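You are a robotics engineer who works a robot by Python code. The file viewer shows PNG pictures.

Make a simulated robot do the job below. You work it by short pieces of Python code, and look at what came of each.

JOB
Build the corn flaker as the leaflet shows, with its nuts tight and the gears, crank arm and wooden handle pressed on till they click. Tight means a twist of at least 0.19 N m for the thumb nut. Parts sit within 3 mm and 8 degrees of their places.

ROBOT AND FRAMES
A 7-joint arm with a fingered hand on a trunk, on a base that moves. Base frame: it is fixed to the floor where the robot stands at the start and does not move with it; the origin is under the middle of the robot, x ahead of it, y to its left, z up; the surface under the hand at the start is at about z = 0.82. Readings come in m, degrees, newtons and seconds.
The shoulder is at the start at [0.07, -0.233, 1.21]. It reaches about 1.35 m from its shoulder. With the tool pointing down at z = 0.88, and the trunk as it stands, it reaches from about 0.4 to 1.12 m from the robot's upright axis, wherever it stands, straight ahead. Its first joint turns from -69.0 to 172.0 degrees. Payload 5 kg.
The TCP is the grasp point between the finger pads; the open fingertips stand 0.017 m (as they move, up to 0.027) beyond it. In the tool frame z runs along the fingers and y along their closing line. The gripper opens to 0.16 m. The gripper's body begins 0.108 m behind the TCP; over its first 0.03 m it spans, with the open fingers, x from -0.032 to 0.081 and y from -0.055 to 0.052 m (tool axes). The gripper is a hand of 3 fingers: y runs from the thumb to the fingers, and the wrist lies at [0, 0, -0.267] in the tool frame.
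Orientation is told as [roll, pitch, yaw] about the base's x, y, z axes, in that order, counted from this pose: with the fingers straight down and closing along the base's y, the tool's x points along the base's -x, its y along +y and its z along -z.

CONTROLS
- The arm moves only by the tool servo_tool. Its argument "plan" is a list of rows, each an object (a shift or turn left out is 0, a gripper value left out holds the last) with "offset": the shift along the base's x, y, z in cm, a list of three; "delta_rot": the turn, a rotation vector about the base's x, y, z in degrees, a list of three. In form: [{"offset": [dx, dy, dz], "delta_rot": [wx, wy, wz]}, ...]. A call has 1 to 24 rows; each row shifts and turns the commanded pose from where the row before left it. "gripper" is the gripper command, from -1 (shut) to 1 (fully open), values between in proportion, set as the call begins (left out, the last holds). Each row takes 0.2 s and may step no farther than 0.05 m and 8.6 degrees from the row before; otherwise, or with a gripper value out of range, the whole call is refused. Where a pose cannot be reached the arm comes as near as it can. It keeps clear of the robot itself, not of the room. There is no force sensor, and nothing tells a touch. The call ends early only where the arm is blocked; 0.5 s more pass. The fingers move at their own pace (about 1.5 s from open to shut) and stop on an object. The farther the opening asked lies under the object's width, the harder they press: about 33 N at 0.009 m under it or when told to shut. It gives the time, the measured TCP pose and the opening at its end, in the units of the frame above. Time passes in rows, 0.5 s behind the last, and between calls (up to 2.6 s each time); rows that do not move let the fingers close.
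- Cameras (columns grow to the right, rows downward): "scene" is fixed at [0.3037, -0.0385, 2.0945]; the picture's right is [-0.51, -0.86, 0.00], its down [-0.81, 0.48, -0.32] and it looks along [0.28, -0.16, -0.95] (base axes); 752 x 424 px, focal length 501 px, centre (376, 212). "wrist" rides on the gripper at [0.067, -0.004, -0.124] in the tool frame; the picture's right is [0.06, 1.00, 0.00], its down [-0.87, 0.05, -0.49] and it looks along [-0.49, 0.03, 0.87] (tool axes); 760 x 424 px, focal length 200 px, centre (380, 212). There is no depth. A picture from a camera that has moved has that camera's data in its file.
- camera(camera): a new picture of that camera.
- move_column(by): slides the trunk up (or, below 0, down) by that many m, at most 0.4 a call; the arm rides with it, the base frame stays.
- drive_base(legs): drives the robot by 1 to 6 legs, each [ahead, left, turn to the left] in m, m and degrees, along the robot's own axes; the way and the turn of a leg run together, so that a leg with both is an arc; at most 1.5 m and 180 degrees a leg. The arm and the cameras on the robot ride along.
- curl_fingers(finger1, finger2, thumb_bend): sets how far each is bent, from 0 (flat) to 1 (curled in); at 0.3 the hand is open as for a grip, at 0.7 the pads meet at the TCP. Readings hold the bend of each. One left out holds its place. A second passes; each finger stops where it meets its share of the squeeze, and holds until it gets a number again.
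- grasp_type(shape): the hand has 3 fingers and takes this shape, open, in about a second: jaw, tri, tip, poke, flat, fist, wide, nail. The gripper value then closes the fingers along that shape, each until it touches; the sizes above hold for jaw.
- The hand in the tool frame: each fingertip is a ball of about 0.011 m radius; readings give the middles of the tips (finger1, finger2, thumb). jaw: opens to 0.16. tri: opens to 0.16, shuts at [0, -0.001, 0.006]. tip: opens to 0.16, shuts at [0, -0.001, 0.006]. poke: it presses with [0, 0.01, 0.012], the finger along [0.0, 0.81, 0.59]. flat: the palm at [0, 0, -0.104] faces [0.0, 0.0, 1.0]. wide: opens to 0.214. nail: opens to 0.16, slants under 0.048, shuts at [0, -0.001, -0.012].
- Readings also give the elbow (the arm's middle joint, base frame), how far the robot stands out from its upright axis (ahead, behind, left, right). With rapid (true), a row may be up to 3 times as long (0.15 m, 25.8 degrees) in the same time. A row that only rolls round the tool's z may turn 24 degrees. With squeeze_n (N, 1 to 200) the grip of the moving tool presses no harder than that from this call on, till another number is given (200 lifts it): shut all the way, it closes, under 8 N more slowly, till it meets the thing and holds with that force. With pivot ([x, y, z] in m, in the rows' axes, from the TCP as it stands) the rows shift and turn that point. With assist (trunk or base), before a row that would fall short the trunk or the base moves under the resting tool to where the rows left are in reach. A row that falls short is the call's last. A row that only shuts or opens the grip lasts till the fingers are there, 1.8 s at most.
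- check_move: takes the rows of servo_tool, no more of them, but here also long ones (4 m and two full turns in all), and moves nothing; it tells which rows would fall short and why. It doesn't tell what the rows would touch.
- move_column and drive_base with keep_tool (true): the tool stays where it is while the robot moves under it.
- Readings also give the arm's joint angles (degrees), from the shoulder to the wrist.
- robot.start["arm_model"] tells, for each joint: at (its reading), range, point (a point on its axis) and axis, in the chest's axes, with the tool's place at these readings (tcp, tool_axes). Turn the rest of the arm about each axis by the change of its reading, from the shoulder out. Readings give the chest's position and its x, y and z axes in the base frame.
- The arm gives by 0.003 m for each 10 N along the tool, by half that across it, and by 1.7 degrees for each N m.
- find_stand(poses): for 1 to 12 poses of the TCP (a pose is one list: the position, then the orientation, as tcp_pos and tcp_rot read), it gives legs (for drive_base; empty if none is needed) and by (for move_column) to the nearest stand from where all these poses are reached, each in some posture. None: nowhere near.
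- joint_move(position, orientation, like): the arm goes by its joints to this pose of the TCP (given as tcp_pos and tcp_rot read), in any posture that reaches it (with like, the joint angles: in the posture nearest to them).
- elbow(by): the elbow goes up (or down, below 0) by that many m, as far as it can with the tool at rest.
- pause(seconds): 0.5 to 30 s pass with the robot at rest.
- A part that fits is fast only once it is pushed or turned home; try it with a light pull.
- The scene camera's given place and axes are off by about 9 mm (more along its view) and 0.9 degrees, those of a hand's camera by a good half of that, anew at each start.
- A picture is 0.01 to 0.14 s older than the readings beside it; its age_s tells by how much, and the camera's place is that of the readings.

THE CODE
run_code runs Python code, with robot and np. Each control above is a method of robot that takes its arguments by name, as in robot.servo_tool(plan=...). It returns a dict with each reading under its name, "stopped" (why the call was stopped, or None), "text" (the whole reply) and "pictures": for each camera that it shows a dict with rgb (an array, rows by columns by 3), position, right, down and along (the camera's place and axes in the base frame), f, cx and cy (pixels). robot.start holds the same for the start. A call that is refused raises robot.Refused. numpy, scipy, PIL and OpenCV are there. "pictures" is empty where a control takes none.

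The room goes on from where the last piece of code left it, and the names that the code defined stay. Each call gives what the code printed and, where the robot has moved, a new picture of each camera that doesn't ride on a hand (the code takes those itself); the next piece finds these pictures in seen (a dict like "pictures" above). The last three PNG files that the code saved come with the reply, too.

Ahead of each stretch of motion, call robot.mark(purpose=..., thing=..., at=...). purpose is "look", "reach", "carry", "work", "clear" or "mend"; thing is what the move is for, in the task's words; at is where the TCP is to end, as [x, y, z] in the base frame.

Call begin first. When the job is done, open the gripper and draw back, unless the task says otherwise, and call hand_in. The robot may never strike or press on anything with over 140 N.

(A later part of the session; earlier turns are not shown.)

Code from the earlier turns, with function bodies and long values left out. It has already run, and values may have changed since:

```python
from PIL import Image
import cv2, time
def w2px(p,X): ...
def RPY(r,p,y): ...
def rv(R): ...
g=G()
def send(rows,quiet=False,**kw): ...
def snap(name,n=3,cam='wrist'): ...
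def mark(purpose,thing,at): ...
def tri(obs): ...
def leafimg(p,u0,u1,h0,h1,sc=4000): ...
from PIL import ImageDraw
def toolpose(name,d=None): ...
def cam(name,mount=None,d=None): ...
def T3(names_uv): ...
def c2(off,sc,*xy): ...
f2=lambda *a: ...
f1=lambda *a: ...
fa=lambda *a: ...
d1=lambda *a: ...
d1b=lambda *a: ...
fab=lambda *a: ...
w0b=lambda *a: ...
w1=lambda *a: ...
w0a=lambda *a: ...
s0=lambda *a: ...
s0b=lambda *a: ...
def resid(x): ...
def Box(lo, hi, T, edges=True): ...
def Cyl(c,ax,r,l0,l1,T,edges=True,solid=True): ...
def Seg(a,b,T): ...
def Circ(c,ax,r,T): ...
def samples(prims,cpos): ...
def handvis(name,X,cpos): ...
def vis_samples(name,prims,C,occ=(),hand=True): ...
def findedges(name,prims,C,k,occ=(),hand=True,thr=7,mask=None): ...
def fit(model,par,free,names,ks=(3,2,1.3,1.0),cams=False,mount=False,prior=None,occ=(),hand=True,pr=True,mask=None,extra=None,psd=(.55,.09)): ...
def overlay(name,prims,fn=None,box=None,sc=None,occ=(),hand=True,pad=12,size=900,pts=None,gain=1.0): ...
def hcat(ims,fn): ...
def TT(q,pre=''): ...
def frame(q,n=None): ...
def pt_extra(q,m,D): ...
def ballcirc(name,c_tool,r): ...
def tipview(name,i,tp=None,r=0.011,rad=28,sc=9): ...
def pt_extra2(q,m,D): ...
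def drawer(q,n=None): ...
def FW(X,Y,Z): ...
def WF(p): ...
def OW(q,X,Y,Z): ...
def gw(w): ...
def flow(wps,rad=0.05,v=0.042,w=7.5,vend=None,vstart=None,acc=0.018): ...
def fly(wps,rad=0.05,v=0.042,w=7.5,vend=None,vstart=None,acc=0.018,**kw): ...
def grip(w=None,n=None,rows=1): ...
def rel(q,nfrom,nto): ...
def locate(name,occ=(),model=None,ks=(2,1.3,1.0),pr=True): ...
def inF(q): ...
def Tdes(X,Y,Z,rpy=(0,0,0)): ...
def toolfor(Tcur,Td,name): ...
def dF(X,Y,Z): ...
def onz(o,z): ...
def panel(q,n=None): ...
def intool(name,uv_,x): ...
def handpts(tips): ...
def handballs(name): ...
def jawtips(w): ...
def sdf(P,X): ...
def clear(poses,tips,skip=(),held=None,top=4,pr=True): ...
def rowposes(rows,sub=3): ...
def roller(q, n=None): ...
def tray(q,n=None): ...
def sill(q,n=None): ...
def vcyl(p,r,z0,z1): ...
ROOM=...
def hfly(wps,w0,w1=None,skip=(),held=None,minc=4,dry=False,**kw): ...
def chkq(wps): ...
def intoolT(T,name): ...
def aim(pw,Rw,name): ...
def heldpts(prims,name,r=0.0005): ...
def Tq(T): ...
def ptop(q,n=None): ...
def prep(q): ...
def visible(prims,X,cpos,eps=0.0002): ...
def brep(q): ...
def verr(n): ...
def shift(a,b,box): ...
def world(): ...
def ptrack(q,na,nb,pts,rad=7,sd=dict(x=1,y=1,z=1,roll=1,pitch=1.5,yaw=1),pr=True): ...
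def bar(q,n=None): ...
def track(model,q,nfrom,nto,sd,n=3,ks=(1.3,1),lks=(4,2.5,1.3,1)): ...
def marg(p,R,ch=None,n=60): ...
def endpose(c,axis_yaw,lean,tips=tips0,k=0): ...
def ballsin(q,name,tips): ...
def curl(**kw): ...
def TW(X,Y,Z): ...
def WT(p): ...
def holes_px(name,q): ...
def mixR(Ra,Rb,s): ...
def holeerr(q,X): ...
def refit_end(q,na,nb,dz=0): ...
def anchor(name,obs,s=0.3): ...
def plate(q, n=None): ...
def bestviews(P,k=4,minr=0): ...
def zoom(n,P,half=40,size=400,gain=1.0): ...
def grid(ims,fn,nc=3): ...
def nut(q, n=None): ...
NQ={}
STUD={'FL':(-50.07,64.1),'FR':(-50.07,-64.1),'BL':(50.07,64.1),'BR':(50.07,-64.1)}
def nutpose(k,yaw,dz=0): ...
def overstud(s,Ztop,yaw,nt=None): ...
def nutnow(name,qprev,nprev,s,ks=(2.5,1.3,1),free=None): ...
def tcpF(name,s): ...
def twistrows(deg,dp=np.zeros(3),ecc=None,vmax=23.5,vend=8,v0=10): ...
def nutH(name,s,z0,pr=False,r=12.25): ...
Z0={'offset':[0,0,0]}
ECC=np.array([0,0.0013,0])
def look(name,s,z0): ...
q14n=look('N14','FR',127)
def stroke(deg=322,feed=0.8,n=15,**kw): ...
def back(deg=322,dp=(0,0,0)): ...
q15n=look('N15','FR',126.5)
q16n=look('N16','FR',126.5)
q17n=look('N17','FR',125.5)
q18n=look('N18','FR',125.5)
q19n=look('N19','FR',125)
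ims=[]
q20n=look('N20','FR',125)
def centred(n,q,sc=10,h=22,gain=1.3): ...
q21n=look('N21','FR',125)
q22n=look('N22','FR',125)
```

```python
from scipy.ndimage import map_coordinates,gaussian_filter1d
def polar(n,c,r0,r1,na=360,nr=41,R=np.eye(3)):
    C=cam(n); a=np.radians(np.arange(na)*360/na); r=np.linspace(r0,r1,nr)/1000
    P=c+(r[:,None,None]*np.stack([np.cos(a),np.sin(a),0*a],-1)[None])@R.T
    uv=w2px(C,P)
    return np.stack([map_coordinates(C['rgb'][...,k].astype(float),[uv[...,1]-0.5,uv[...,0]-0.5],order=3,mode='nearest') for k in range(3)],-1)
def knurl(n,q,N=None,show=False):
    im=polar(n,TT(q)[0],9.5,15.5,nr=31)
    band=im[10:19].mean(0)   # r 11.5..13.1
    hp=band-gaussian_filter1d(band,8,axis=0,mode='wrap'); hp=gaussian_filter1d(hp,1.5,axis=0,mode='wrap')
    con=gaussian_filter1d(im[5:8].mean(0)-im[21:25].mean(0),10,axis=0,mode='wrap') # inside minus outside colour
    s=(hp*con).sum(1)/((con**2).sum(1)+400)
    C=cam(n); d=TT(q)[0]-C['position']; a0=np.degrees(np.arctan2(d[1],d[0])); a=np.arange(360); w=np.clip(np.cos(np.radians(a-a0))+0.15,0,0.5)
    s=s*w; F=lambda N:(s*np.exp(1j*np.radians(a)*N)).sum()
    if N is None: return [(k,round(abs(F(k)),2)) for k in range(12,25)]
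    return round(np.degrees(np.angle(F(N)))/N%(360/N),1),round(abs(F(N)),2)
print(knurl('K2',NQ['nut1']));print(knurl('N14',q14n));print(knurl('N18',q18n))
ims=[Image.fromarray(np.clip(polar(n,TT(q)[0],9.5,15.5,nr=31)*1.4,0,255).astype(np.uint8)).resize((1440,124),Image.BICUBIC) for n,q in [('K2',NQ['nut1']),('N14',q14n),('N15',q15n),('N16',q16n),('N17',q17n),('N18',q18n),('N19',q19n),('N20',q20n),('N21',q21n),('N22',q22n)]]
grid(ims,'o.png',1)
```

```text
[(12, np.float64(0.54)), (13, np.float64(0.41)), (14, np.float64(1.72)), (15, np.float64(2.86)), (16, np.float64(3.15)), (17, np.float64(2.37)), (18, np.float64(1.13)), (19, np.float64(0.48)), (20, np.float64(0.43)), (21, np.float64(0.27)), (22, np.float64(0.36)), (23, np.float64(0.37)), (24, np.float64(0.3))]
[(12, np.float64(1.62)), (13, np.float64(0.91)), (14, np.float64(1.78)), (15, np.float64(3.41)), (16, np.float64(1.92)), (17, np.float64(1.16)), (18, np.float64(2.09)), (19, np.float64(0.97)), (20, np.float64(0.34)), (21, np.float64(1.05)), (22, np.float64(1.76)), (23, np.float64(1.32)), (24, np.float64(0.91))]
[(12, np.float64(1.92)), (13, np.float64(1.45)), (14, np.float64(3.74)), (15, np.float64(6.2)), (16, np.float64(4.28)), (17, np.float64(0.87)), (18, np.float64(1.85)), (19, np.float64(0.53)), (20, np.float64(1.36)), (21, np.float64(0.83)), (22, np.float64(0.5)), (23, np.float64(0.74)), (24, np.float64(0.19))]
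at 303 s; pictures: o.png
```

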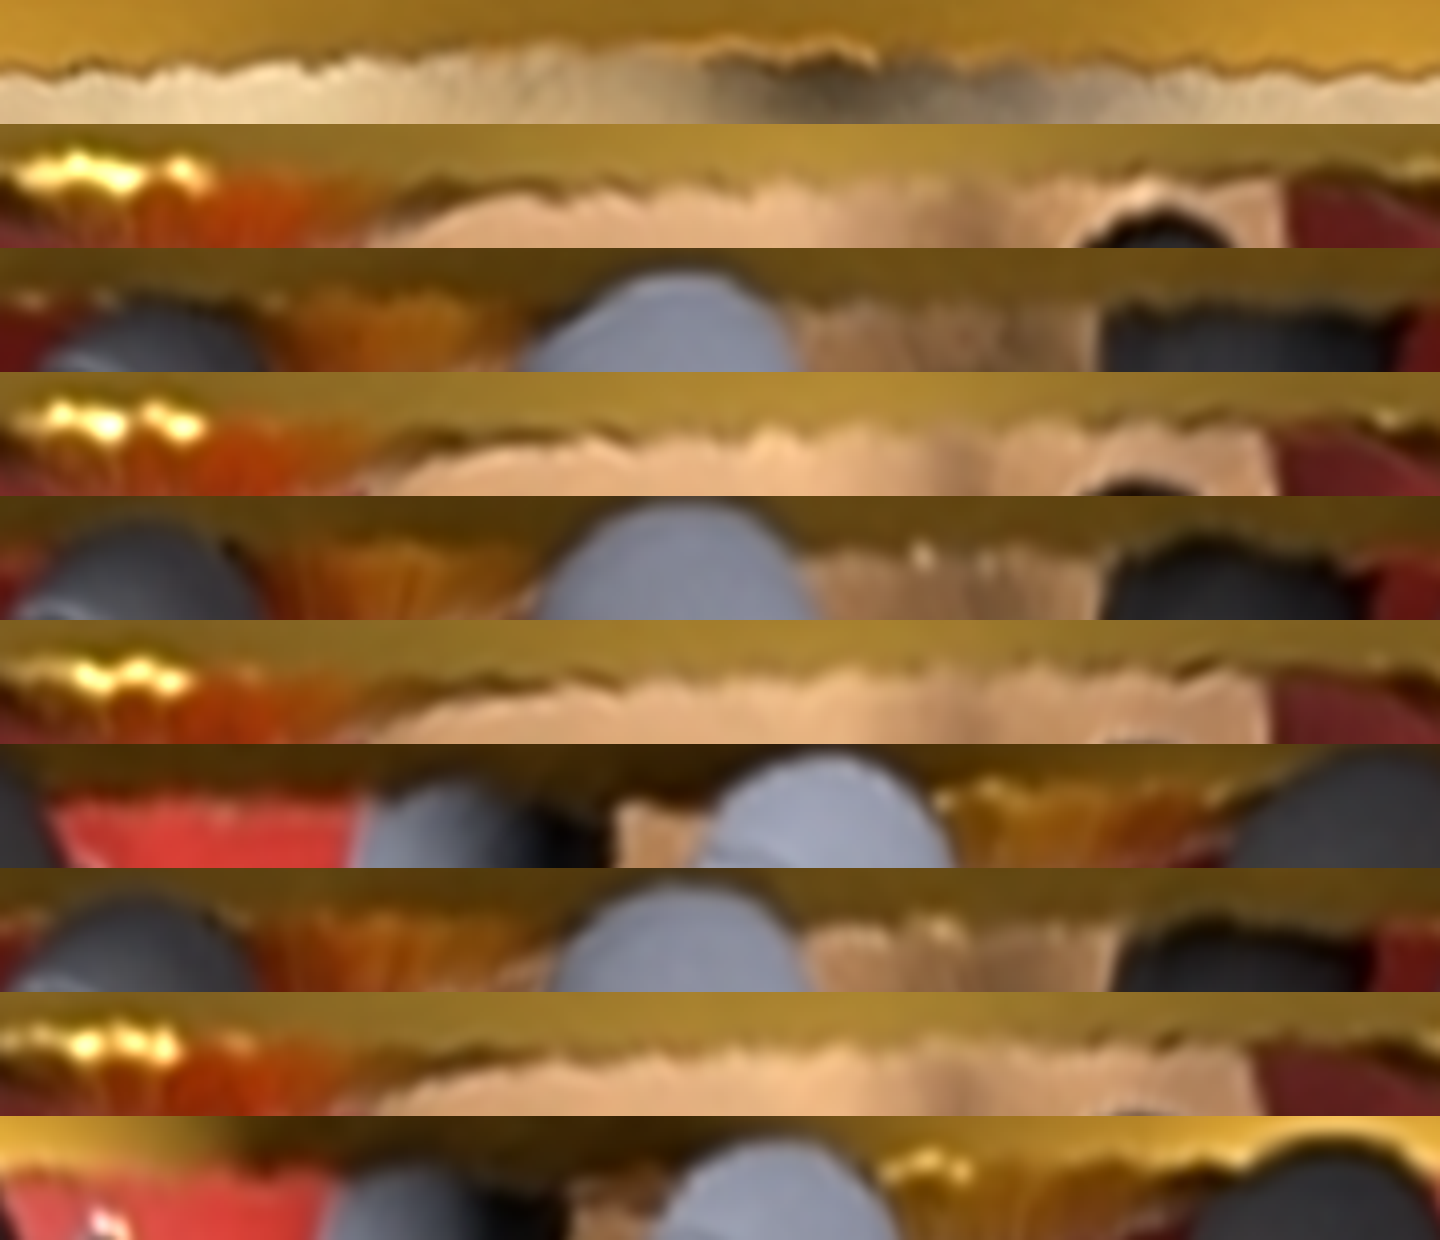

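```python
send(twistrows(161,ecc=ECC,dp=dF(0,0,-0.2)))
q23n=look('N23','FR',125); print(g.last['fingertips'])
send([Z0],gripper=gw(0.03))
q24n=look('N24','FR',125)
print('spring back',rv(toolpose('N24')[1]@toolpose('N23')[1].T).round(3),(toolpose('N24')[0]-toolpose('N23')[0])*1000)
hcat([centred(n,q,h=26) for n,q in [('N20',q20n),('N23',q23n),('N24',q24n)]],'o.png')
```

```text
t 305.4 stop None tcp [0.693, -0.1968, 0.9708] [-0.3, 0.3, -99.8] w 0.0148 | err mm [-1.5  2.3  2.6] deg [0.35 0.24 0.2 ] | q [86.3, 40.0, -105.6, 107.7, -73.5, -8.0, 166.8]
N23 nut top [0.000e+00 1.000e-02 1.234e+02] in tool [-2.58  1.87  5.03] tcp [ -2.65   1.71 128.45] [ -0.98   0.4  126.4 ] rot [0.36 0.16 0.16]
[[0.0152, 0.0138, 0.0043], [-0.0153, 0.0197, 0.0063], [0.0004, -0.019, 0.0045]]
t 306.6 stop None tcp [0.6934, -0.1987, 0.9693] [-0.3, 0.3, -99.8] w 0.0287 | err mm [-1.1  0.4  1.1] deg [0.35 0.24 0.2 ] | q [86.3, 40.1, -105.6, 107.7, -73.5, -8.0, 166.7]
N24 nut top [1.0000e-02 2.0000e-02 1.2367e+02] in tool [-0.64  1.49  4.73] tcp [-1.600e+00  5.000e-02  1.284e+02] [ -0.98   0.4  126.4 ] rot [0.31 0.12 0.19]
spring back [-0.055 -0.039  0.025] [ 0.04298385 -1.96451739 -0.05538135]
at 307 s; pictures: scene, o.png
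```

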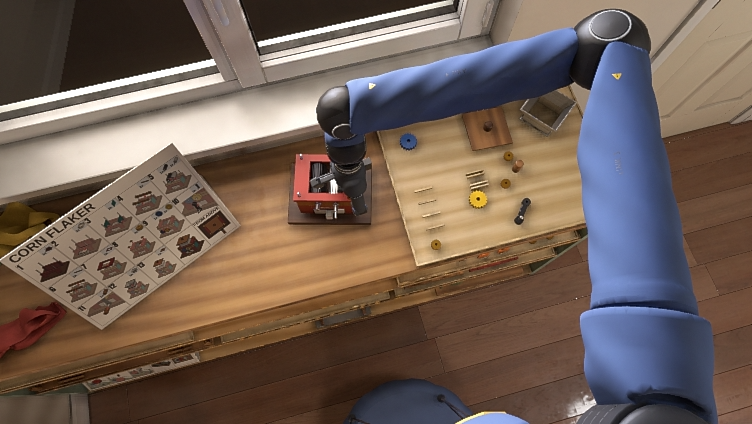

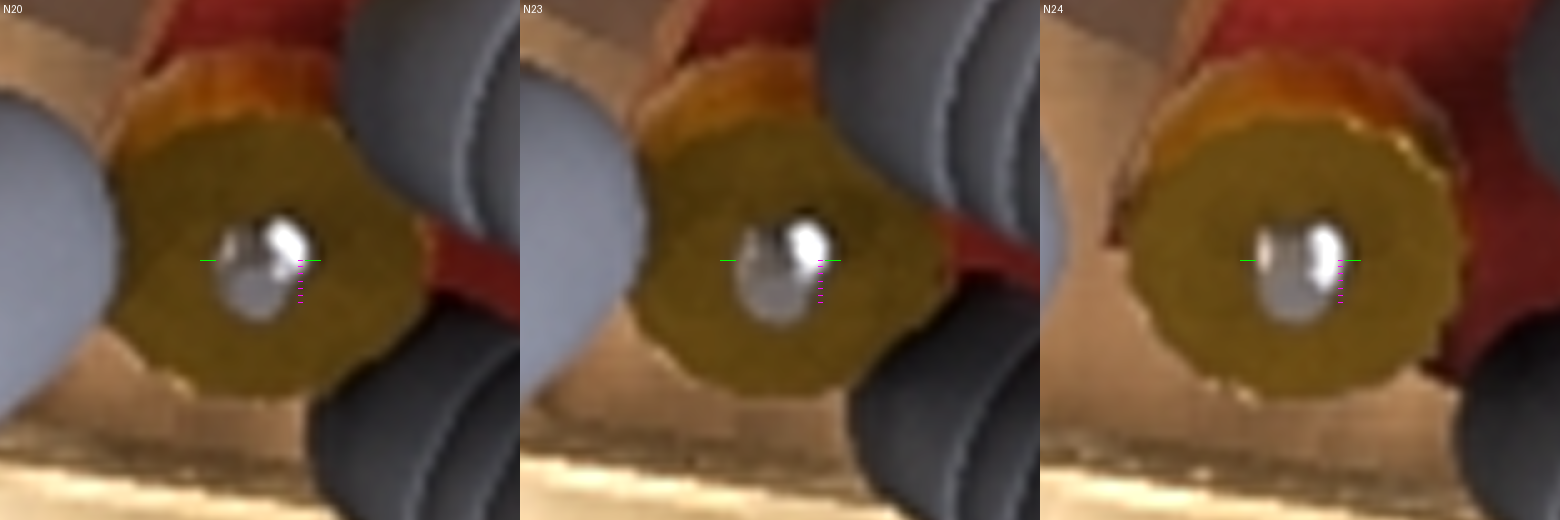

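```python
back(60,(0.3,0,0))
q25n=look('N25','FR',124)
stroke(34,0.0,n=20)
q26n=look('N26','FR',124); print(g.last['fingertips'])
hcat([centred(n,q,h=26) for n,q in [('N24',q24n),('N25',q25n),('N26',q26n)]],'o.png')
for n,q in [('N21',q21n),('N24',q24n),('N25',q25n),('N26',q26n)]: print(n,knurl(n,q,15),knurl(n,q,16))
```

```text
t 308.3 stop None tcp [0.6939, -0.2004, 0.9703] [-0.2, 0.3, -40.0] w 0.0287 | err mm [-1.3  0.1  2.1] deg [0.04 0.36 0.  ] | q [91.5, 39.0, -111.9, 108.4, -69.8, -5.4, 108.3]
N25 nut top [  0.     0.18 124.08] in tool [-0.23  0.49  5.08] tcp [ -0.28  -0.26 129.16] [  0.33  -0.41 126.4 ] rot [ 0.11  0.32 -0.16]
t 309.9 stop None tcp [0.6923, -0.1979, 0.9686] [0.0, 0.3, -73.6] w 0.0143 | err mm [-2.5  1.9  0.4] deg [0.29 0.08 0.4 ] | q [90.1, 39.7, -109.0, 108.8, -71.9, -6.0, 141.9]
N26 nut top [  0.     0.   123.12] in tool [-2.46  1.31  4.29] tcp [ -2.68   0.71 127.43] [-3.500e-01 -8.000e-02  1.264e+02] rot [0.17 0.3  0.31]
[[0.015, 0.0136, 0.005], [-0.0154, 0.0174, 0.0058], [0.0003, -0.0187, 0.0057]]
N21 (np.float64(4.2), np.float64(4.15)) (np.float64(19.0), np.float64(3.32))
N24 (np.float64(16.9), np.float64(1.1)) (np.float64(3.3), np.float64(3.49))
N25 (np.float64(7.2), np.float64(2.1)) (np.float64(4.5), np.float64(4.88))
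N26 (np.float64(6.9), np.float64(0.65)) (np.float64(20.8), np.float64(2.36))
at 310 s; pictures: scene, o.png
```

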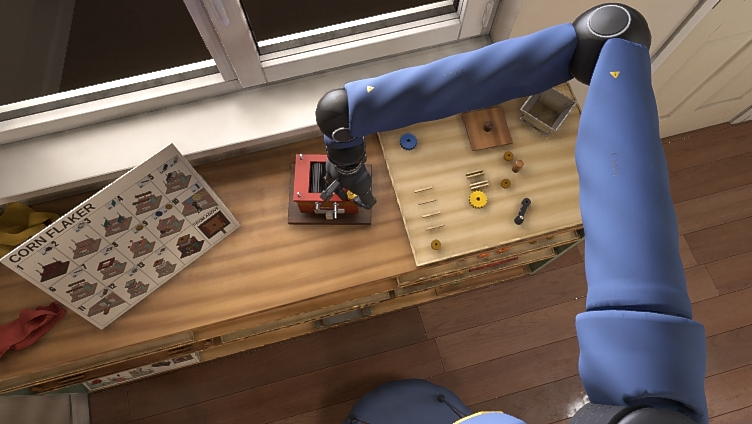

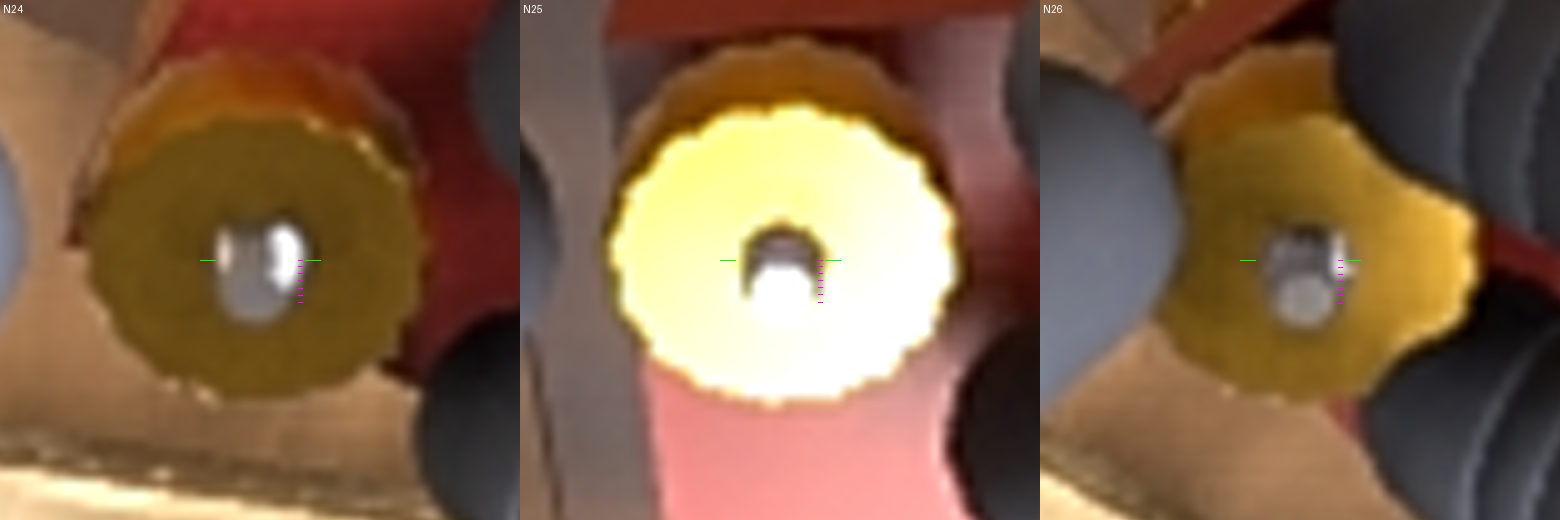

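```python
send([Z0],gripper=gw(0.03))
q27n=look('N27','FR',124)
print('spring back',rv(toolpose('N27')[1]@toolpose('N26')[1].T).round(3),(toolpose('N27')[0]-toolpose('N26')[0])*1000)
for n,q in [('N25',q25n),('N26',q26n),('N27',q27n)]: print(n,knurl(n,q,16))
print(shift(g.pics['N26']['rgb'],g.pics['N27']['rgb'],(10,10,200,150)),shift(g.pics['N26']['rgb'],g.pics['N27']['rgb'],(560,10,750,150)))
hcat([Image.fromarray(g.pics[n]['rgb']) for n in ['N26','N27']],'o2.png')
hcat([centred(n,q,h=26) for n,q in [('N25',q25n),('N26',q26n),('N27',q27n)]],'o.png')
```

```text
t 311.1 stop None tcp [0.693, -0.1985, 0.9693] [0.0, 0.2, -73.9] w 0.0307 | err mm [-1.8  1.3  1.1] deg [0.19 0.06 0.1 ] | q [90.2, 39.7, -108.9, 108.8, -72.0, -6.0, 142.1]
N27 nut top [-4.0000e-02 -1.0000e-02  1.2392e+02] in tool [-0.49  0.48  5.08] tcp [-7.10e-01 -4.00e-02  1.29e+02] [-3.500e-01 -8.000e-02  1.264e+02] rot [0.16 0.16 0.06]
spring back [-0.013 -0.141 -0.249] [ 1.3007261  -1.65903958  1.5696979 ]
N25 (np.float64(4.5), np.float64(4.88))
N26 (np.float64(20.8), np.float64(2.36))
N27 (np.float64(19.3), np.float64(3.74))
(0.91, array([-0.489,  0.54 ], dtype=float32)) (0.992, array([-2.134, -5.054], dtype=float32))
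at 311 s; pictures: scene, o2.png, o.png
```

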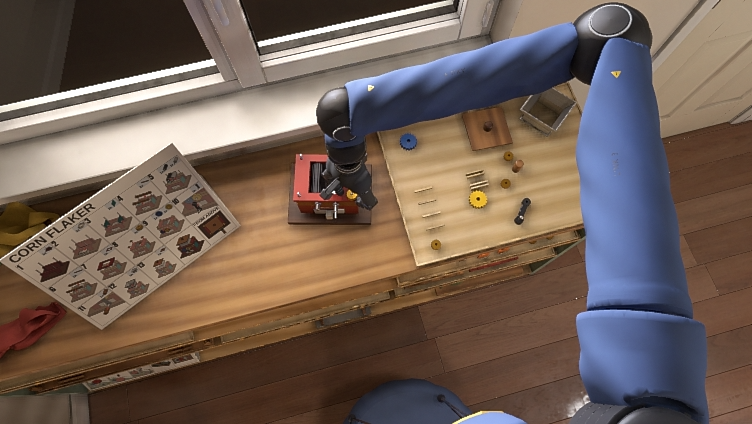

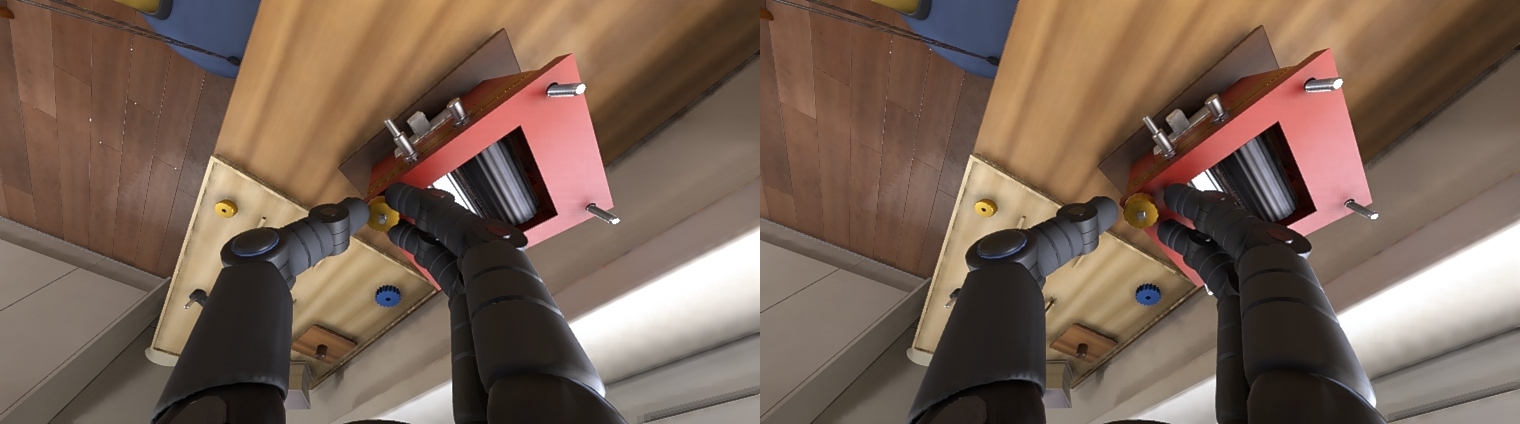

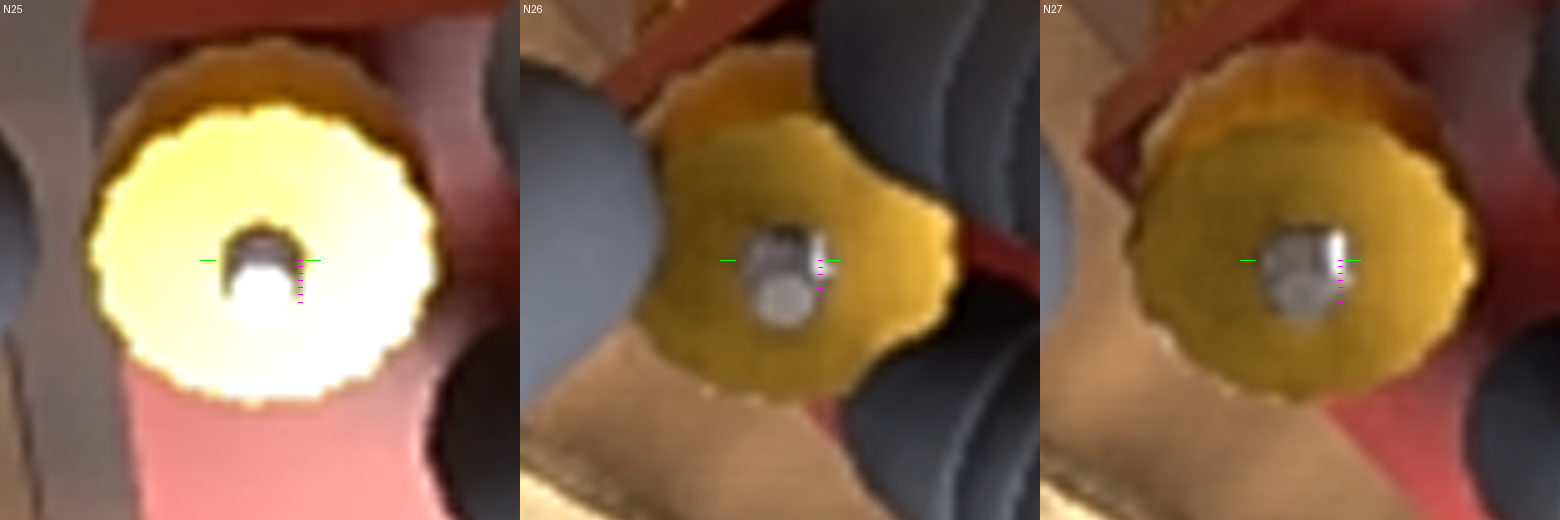

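```python
send([{'offset':[0,0,0.12]}],quiet=True)
snap('N27b'); locate('N27b',occ=nut(q27n),model=world(),ks=(2.5,1.3,1),pr=False); print(tcpF('N27b','FR'))
r=stroke(20,0.0,n=30,vmax=7)
q28n=look('N28','FR',124); print(g.last['fingertips'],knurl('N28',q28n,16))
hcat([centred(n,q,h=26) for n,q in [('N26',q26n),('N27',q27n),('N28',q28n)]],'o.png')
```

```text
(array([ -0.59,   0.58, 130.38]), array([-3.500e-01, -8.000e-02,  1.276e+02]))
t 313.7 stop None tcp [0.6931, -0.1985, 0.9709] [-0.3, 0.3, -93.6] w 0.0141 | err mm [-1.7  0.9  1.5] deg [0.32 0.28 0.4 ] | q [89.3, 40.0, -107.4, 108.7, -73.2, -6.1, 161.6]
N28 nut top [0.0000e+00 1.0000e-02 1.2326e+02] in tool [-0.86  1.06  6.31] tcp [ -1.29   0.27 129.58] [ -0.62   0.28 127.6 ] rot [0.25 0.28 0.32]
[[0.0149, 0.0138, 0.0063], [-0.0146, 0.0157, 0.0063], [-0.0002, -0.0194, 0.0047]] (np.float64(11.1), np.float64(3.22))
at 314 s; pictures: scene, o.png
```

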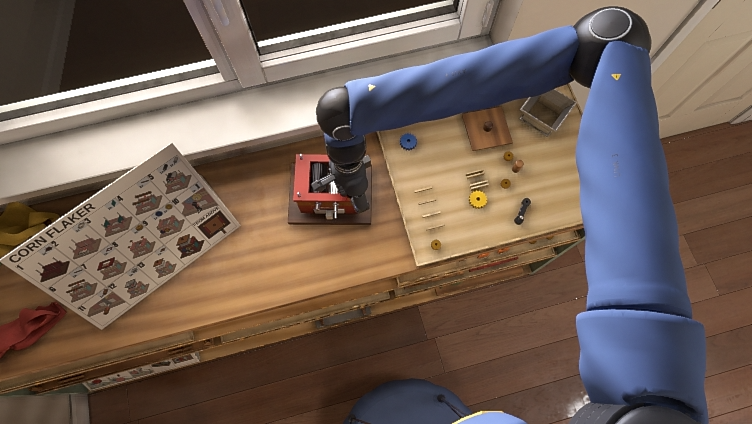

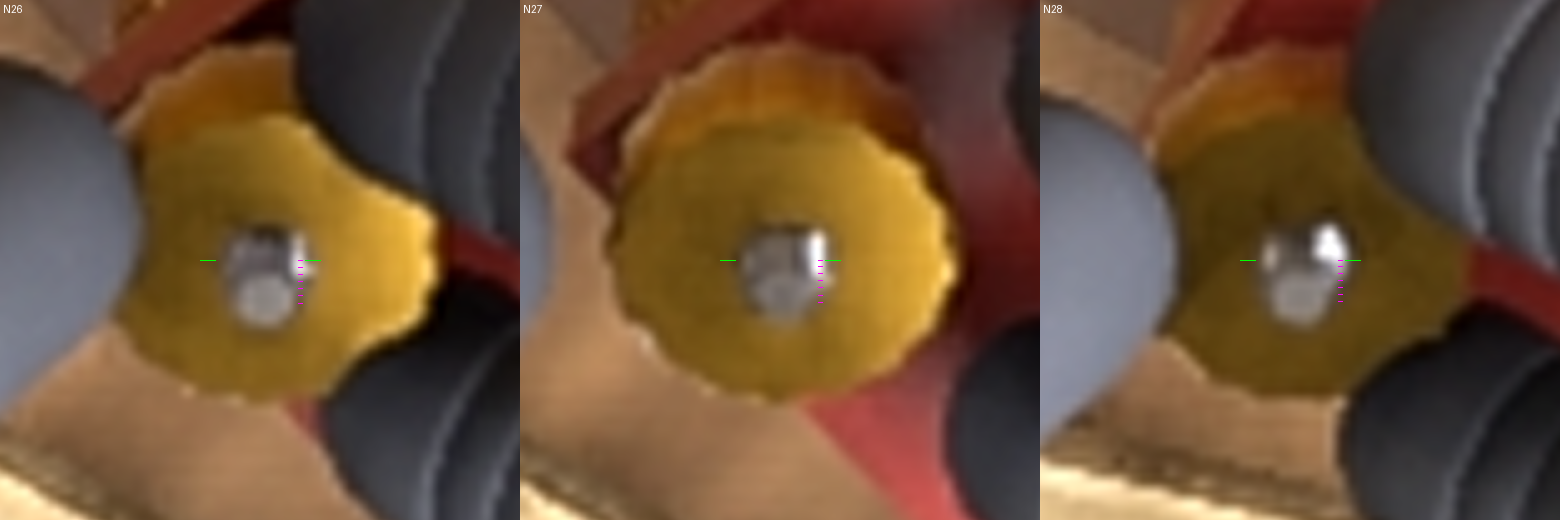

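```python
send([Z0],gripper=gw(0.03))
q29n=look('N29','FR',124)
print('spring back',rv(toolpose('N29')[1]@toolpose('N28')[1].T).round(3),(toolpose('N29')[0]-toolpose('N28')[0])*1000,knurl('N29',q29n,16))
send(twistrows(-70,ecc=ECC,dp=dF(0.3,0,-2.8)))
q30n=look('N30','FR',124); print(knurl('N30',q30n,16),g.last['fingertips'])
hcat([centred(n,q,h=26) for n,q in [('N28',q28n),('N29',q29n),('N30',q30n)]],'o.png')
```

```text
t 314.9 stop None tcp [0.6943, -0.1975, 0.9721] [-0.3, 0.4, -93.9] w 0.0311 | err mm [-0.5  1.9  2.7] deg [0.42 0.27 0.1 ] | q [89.3, 40.0, -107.3, 108.7, -73.1, -6.1, 161.8]
N29 nut top [-1.0000e-02  0.0000e+00  1.2387e+02] in tool [-1.35  0.54  6.37] tcp [ -1.06   0.94 130.25] [ -0.62   0.28 127.6 ] rot [0.37 0.3  0.03]
spring back [ 0.116  0.013 -0.296] [0.54715638 0.4438972  0.67210281] (np.float64(11.2), np.float64(3.56))
t 316.4 stop None tcp [0.6948, -0.2, 0.9685] [0.0, 0.2, -24.2] w 0.0313 | err mm [-1.   0.8  1.9] deg [ 0.08  0.18 -0.2 ] | q [91.6, 38.7, -112.7, 108.1, -69.0, -5.6, 92.4]
N30 nut top [-6.0000e-02  1.6000e-01  1.2429e+02] in tool [0.45 0.45 3.04] tcp [  0.45  -0.23 127.32] [  0.99  -0.42 124.8 ] rot [ 0.01  0.13 -0.29]
(np.float64(10.9), np.float64(5.55)) [[0.0145, 0.0249, 0.0068], [-0.0151, 0.0255, 0.0059], [-0.0001, -0.0278, 0.0047]]
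at 316 s; pictures: scene, o.png
```

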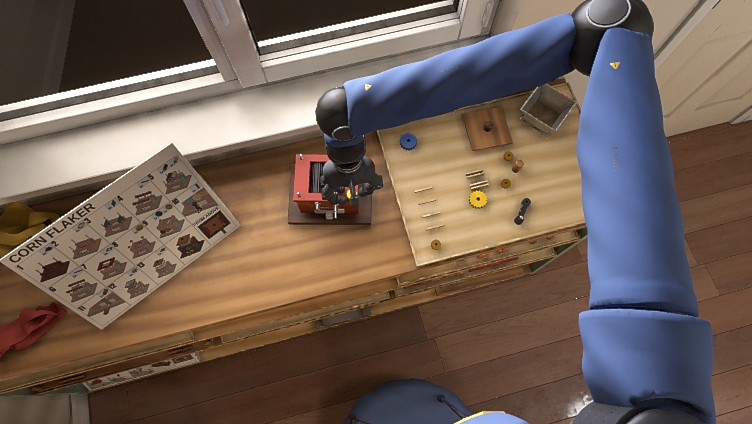

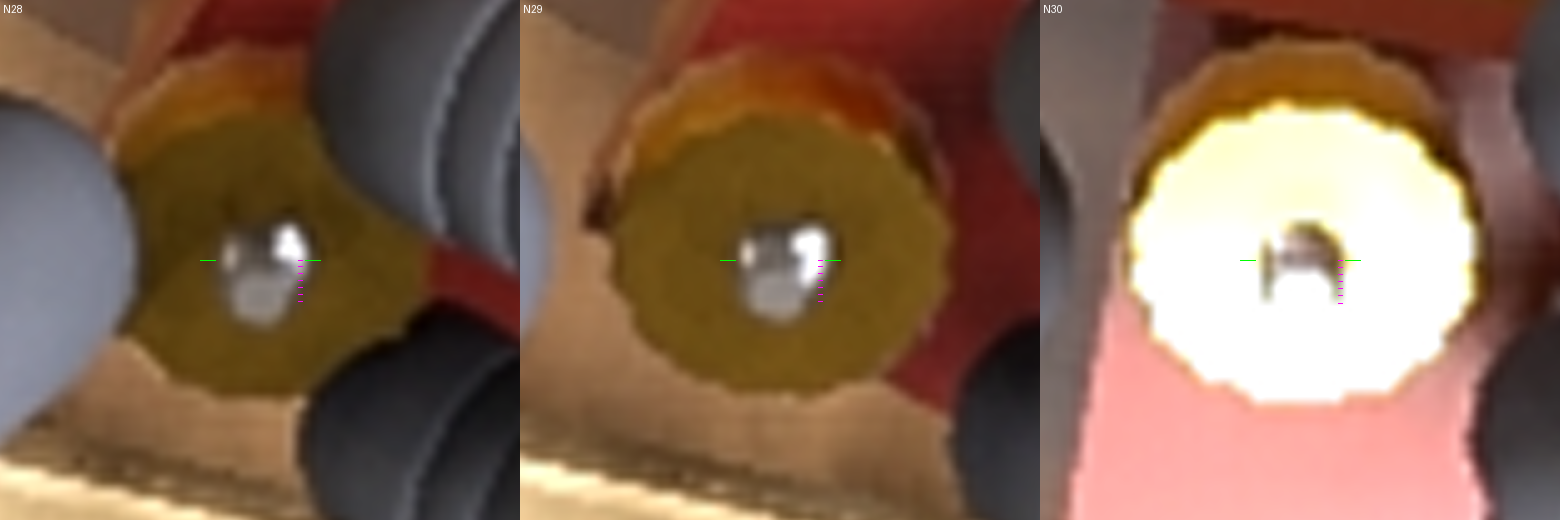

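```python
r=stroke(40,0.0,n=33,vmax=8)
q31n=look('N31','FR',124); print(g.last['fingertips'],knurl('N31',q31n,16))
send([Z0],gripper=gw(0.03))
q32n=look('N32','FR',124)
print('spring back',rv(toolpose('N32')[1]@toolpose('N31')[1].T).round(3),(toolpose('N32')[0]-toolpose('N31')[0])*1000,knurl('N32',q32n,16))
hcat([centred(n,q,h=26) for n,q in [('N30',q30n),('N31',q31n),('N32',q32n)]],'o.png')
```

```text
t 318.6 stop None tcp [0.6906, -0.1989, 0.9677] [-0.1, 0.0, -64.2] w 0.009 | err mm [-4.6  1.3  1.1] deg [-0.04  0.09 -0.2 ] | q [88.9, 39.6, -108.7, 108.3, -72.0, -6.9, 131.9]
N31 nut top [  0.     0.   122.81] in tool [-1.79  2.76  3.94] tcp [ -3.    -1.32 126.76] [  0.13  -0.22 124.8 ] rot [-0.18  0.15 -0.1 ]
[[0.0151, 0.0048, 0.0033], [-0.0154, 0.0102, 0.0048], [-0.0002, -0.0142, 0.0022]] (np.float64(6.8), np.float64(3.78))
t 319.9 stop None tcp [0.6953, -0.2, 0.9686] [-0.2, 0.3, -64.2] w 0.0323 | err mm [0.1 0.2 2. ] deg [ 0.18  0.31 -0.2 ] | q [89.0, 39.6, -108.6, 108.1, -72.0, -6.7, 131.8]
N32 nut top [0.0000e+00 9.0000e-02 1.2373e+02] in tool [-0.17 -0.25  3.94] tcp [  0.     0.4  127.67] [  0.13  -0.22 124.8 ] rot [-0.04  0.17 -0.3 ]
spring back [ 0.141  0.015 -0.197] [ 3.46117728 -0.08035582  0.90911106] (np.float64(2.5), np.float64(2.32))
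at 320 s; pictures: scene, o.png
```

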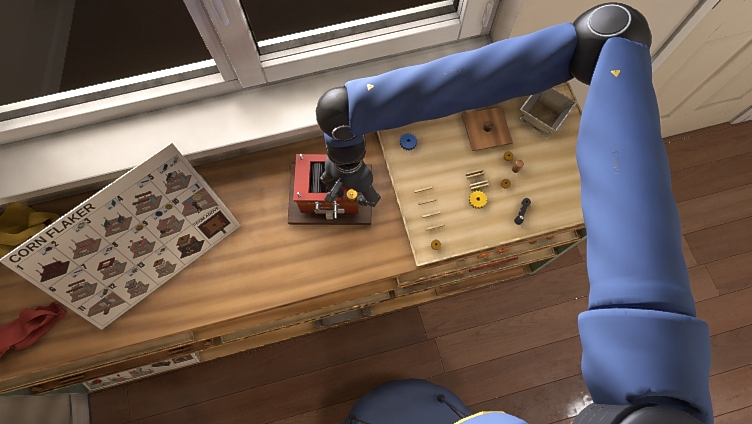

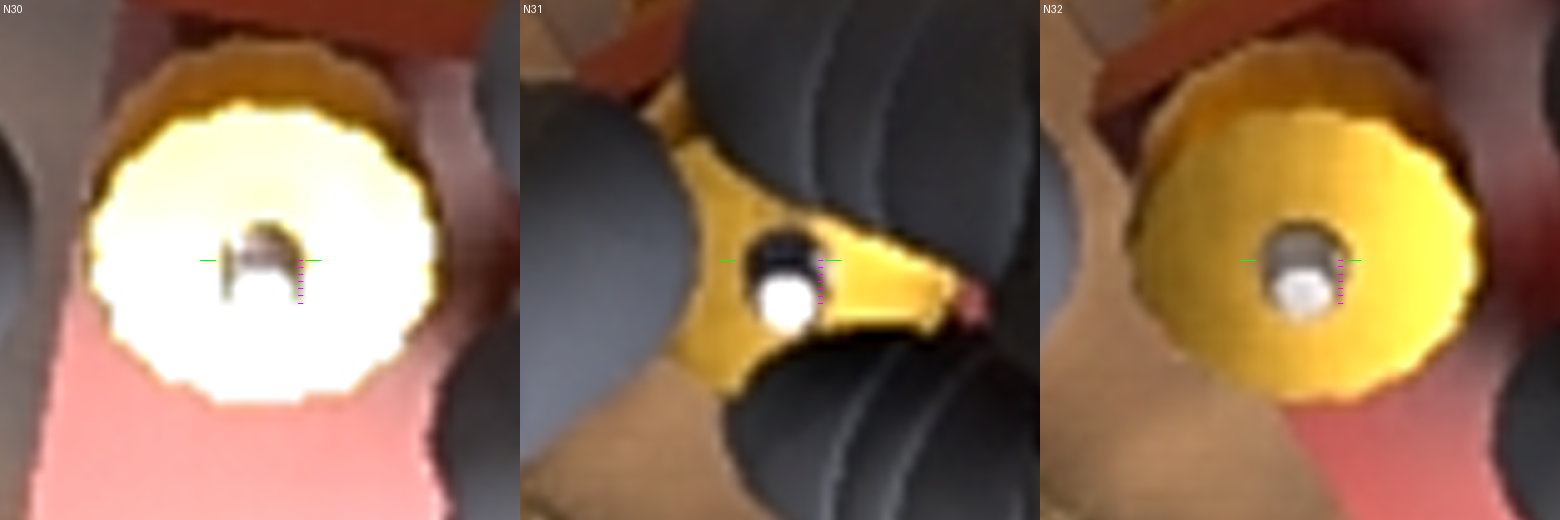

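```python
ECC=np.array([0,0.0022,0])
send([{'offset':[float(x) for x in (g.R@np.array([0,-0.0022,0.0005]))*100]}],quiet=True)
r=send([Z0],gripper=gw(0.010),squeeze_n=200)
q33n=look('N33','FR',124); print(g.last['fingertips'],knurl('N33',q33n,16))
for i in range(2):
    send(twistrows(9,ecc=ECC,vmax=3))
    n='N34_%d'%i; qq=look(n,'FR',124); print(g.last['fingertips'],knurl(n,qq,16))
hcat([centred(n,q,h=26) for n,q in [('N33',q33n),('N34_0',qq),('N34_1',qq)]],'o.png')
```

```text
t 321.5 stop None tcp [0.6915, -0.2015, 0.9667] [-0.2, 0.3, -64.2] w 0.0204 | err mm [-1.7 -0.3  0.6] deg [ 0.18  0.31 -0.2 ] | q [88.9, 39.8, -108.6, 108.4, -71.9, -6.9, 131.8]
N33 nut top [1.0000e-02 2.0000e-02 1.2325e+02] in tool [0.17 2.79 2.93] tcp [ -1.36  -2.41 126.19] [ -1.07  -2.07 124.3 ] rot [ 0.03  0.17 -0.19]
[[0.0148, 0.0178, 0.0049], [-0.0152, 0.0154, 0.0043], [0.0005, -0.017, 0.0033]] (np.float64(2.9), np.float64(1.71))
t 322.4 stop None tcp [0.6926, -0.2009, 0.9669] [-0.1, 0.3, -72.6] w 0.02 | err mm [-0.4 -0.1  0.8] deg [0.26 0.18 0.4 ] | q [88.7, 39.8, -108.4, 108.4, -72.0, -7.0, 140.2]
N34_0 nut top [-1.0000e-02  0.0000e+00  1.2313e+02] in tool [-0.07  3.07  3.18] tcp [ -2.08  -2.25 126.32] [ -1.34  -1.86 124.3 ] rot [0.11 0.18 0.46]
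[[0.0152, 0.016, 0.0051], [-0.0149, 0.0166, 0.0054], [0.0005, -0.017, 0.0033]] (np.float64(6.2), np.float64(2.75))
t 323.3 stop None tcp [0.692, -0.1995, 0.9667] [-0.2, 0.4, -81.5] w 0.0197 | err mm [-1.   1.   0.6] deg [0.37 0.26 0.5 ] | q [88.0, 40.0, -107.3, 108.3, -72.7, -7.2, 148.9]
N34_1 nut top [  0.     0.   122.79] in tool [-0.69  2.95  3.4 ] tcp [ -2.69  -1.35 126.21] [ -1.58  -1.61 124.3 ] rot [0.24 0.32 0.48]
[[0.015, 0.0164, 0.0028], [-0.016, 0.0164, 0.005], [0.0005, -0.017, 0.0033]] (np.float64(22.3), np.float64(2.97))
at 323 s; pictures: scene, o.png
```

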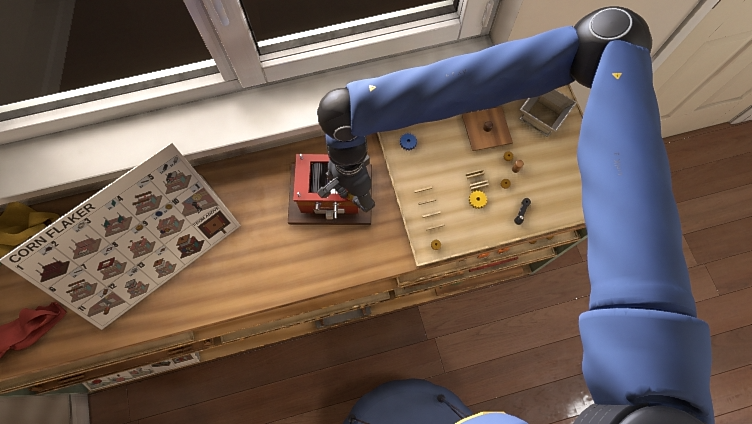

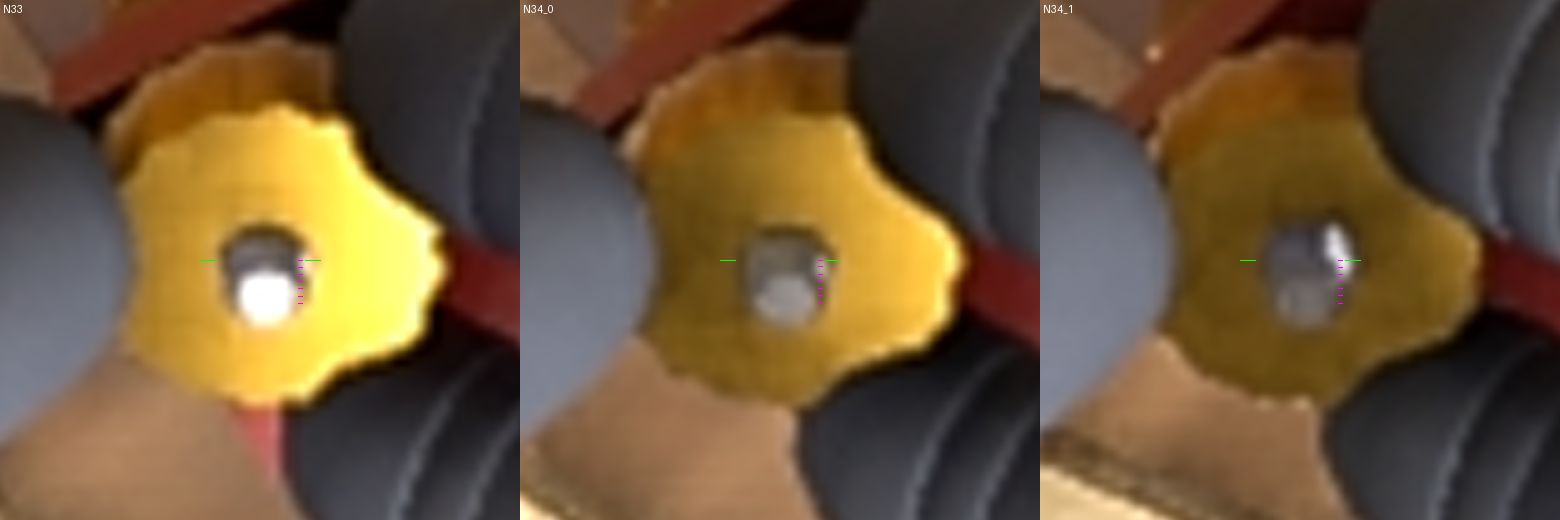

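```python
send([Z0],gripper=gw(0.03))
q35n=look('N35','FR',124)
print('spring back',rv(toolpose('N35')[1]@toolpose('N34_1')[1].T).round(3),(toolpose('N35')[0]-toolpose('N34_1')[0])*1000,knurl('N35',q35n,16))
for n,q in [('N27',q27n),('N29',q29n),('N30',q30n),('N32',q32n),('N35',q35n)]: print(n,knurl(n,q,16))
ims=[Image.fromarray(np.clip(polar(n,TT(q)[0],9.5,15.5,nr=31)*1.2,0,255).astype(np.uint8)).resize((1440,124),Image.BICUBIC) for n,q in [('N24',q24n),('N25',q25n),('N27',q27n),('N29',q29n),('N30',q30n),('N32',q32n),('N33',q33n),('N35',q35n)]]
grid(ims,'o.png',1)
print(g.dp['N35'],g.dp['N14'])
```

```text
t 324.4 stop None tcp [0.6916, -0.1991, 0.9671] [-0.2, 0.3, -82.1] w 0.03 | err mm [-1.4  1.4  1. ] deg [ 0.27  0.24 -0.1 ] | q [87.9, 40.0, -107.2, 108.2, -72.7, -7.2, 149.5]
N35 nut top [-3.000e-02  1.000e-02  1.227e+02] in tool [-0.94  2.18  3.29] tcp [ -2.3   -0.64 126.  ] [ -1.58  -1.61 124.3 ] rot [ 0.2   0.22 -0.15]
spring back [-0.042 -0.094 -0.629] [ 0.69926109  0.40843825 -0.20951849] (np.float64(21.5), np.float64(4.1))
N27 (np.float64(19.3), np.float64(3.74))
N29 (np.float64(11.2), np.float64(3.56))
N30 (np.float64(10.9), np.float64(5.55))
N32 (np.float64(2.5), np.float64(2.32))
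N35 (np.float64(21.5), np.float64(4.1))
[ 0.18114315  0.17352152 -0.01531451 -0.06718063 -0.01336461 -0.09138347] [ 0.30090568 -1.25760894  0.5179521   0.03506875 -0.01008716  0.02605331]
at 324 s; pictures: scene, o.png
```

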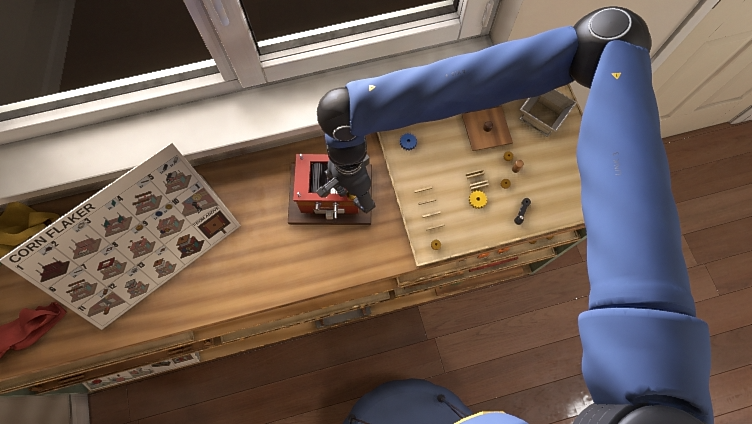

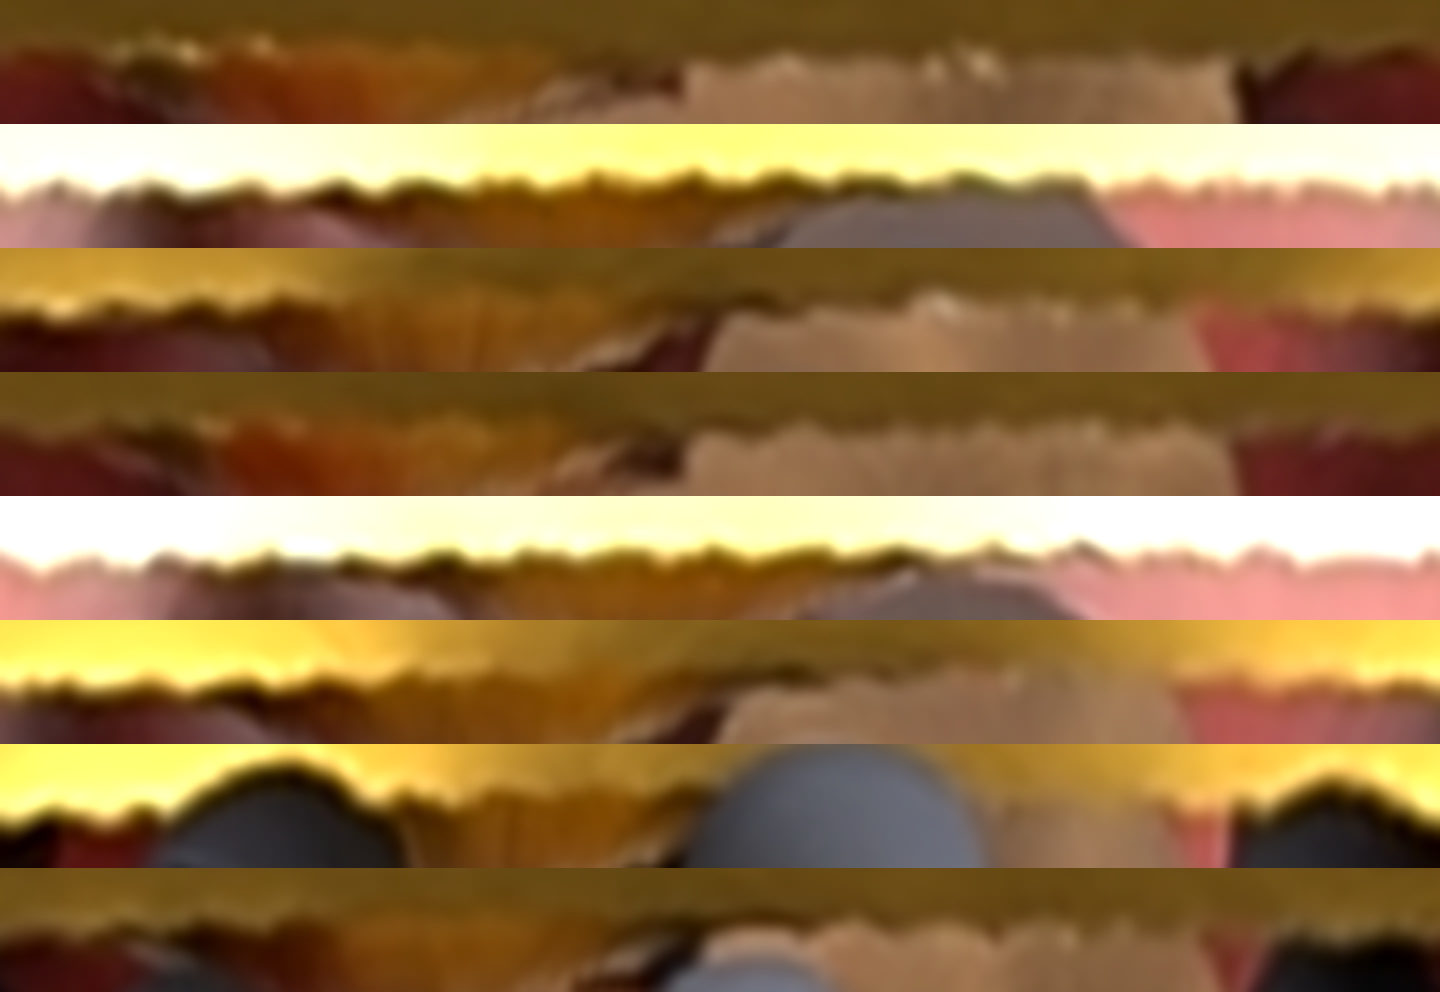

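```python
def seated(s):
    X,Y=STUD[s]; p=FW(X,Y,124.3)*1000; q=dict(NQ['nut2']); q.update(x=p[0],y=p[1],z=p[2]); return q
ROOM['nFR']=nut(seated('FR')); g.placed.append('nFR')
NUTC=np.array([0,0.002,0.0])
pn,Rn=nutpose('nut4',-30)
mark('reach','thumb nut 2',pn)
up=g.p+np.array([0,0,0.036])
wps=[(up,g.R),(np.array([0.54,-0.31,0.985]),RPY(0,0,-35)),(pn+np.array([0,0,0.05]),Rn),(pn+np.array([0,0,0.016]),Rn)]
hfly(wps,0.035,skip=('nFR',),rad=[0.012,0.08,0.02,0],minc=-1.5,gripper=gw(0.035),vend=0.007)
def nutpick_look(k,name):
    snap(name); q=fit(nut,dict(NQ[k],r=12.3),dict(x=2,y=2,z=0.1),[name],ks=(4,2.5,1.5,1),pr=False)
    print(name,[round(q[a]-NQ[k][a],2) for a in 'xyz'],'in tool',(intoolT(TT(q),name)[0]*1000).round(2),*verr(name)); return q
qa=nutpick_look('nut4','M1')
overlay('M1',nut(qa),'o.png',pad=70,size=800)
```

```text
clear: [(np.float64(4.1), 'plate', np.int64(0), [-15, 28, 6]), (np.float64(10.7), 'nut4', np.int64(38), [-15, 28, 6]), (np.float64(11.5), 'frame', np.int64(7), [15, 28, 6]), (np.float64(15.1), 'RS', np.int64(0), [15, 28, 6])]
t 327.5 stop None tcp [0.5056, -0.3353, 0.8634] [-0.2, 0.5, -30.6] w 0.0355 | err mm [-0.4  1.4  0.7] deg [ 0.08  0.53 -0.6 ] | q [81.7, 57.7, -119.7, 122.5, -60.3, -22.6, 90.5]
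M1 [np.float64(-0.92), np.float64(-0.77), np.float64(-0.02)] in tool [-0.18  0.98 20.15] [-0.46 -0.07  1.55] [ 0.09  0.42 -0.54]
at 327 s; pictures: scene, o.png
```

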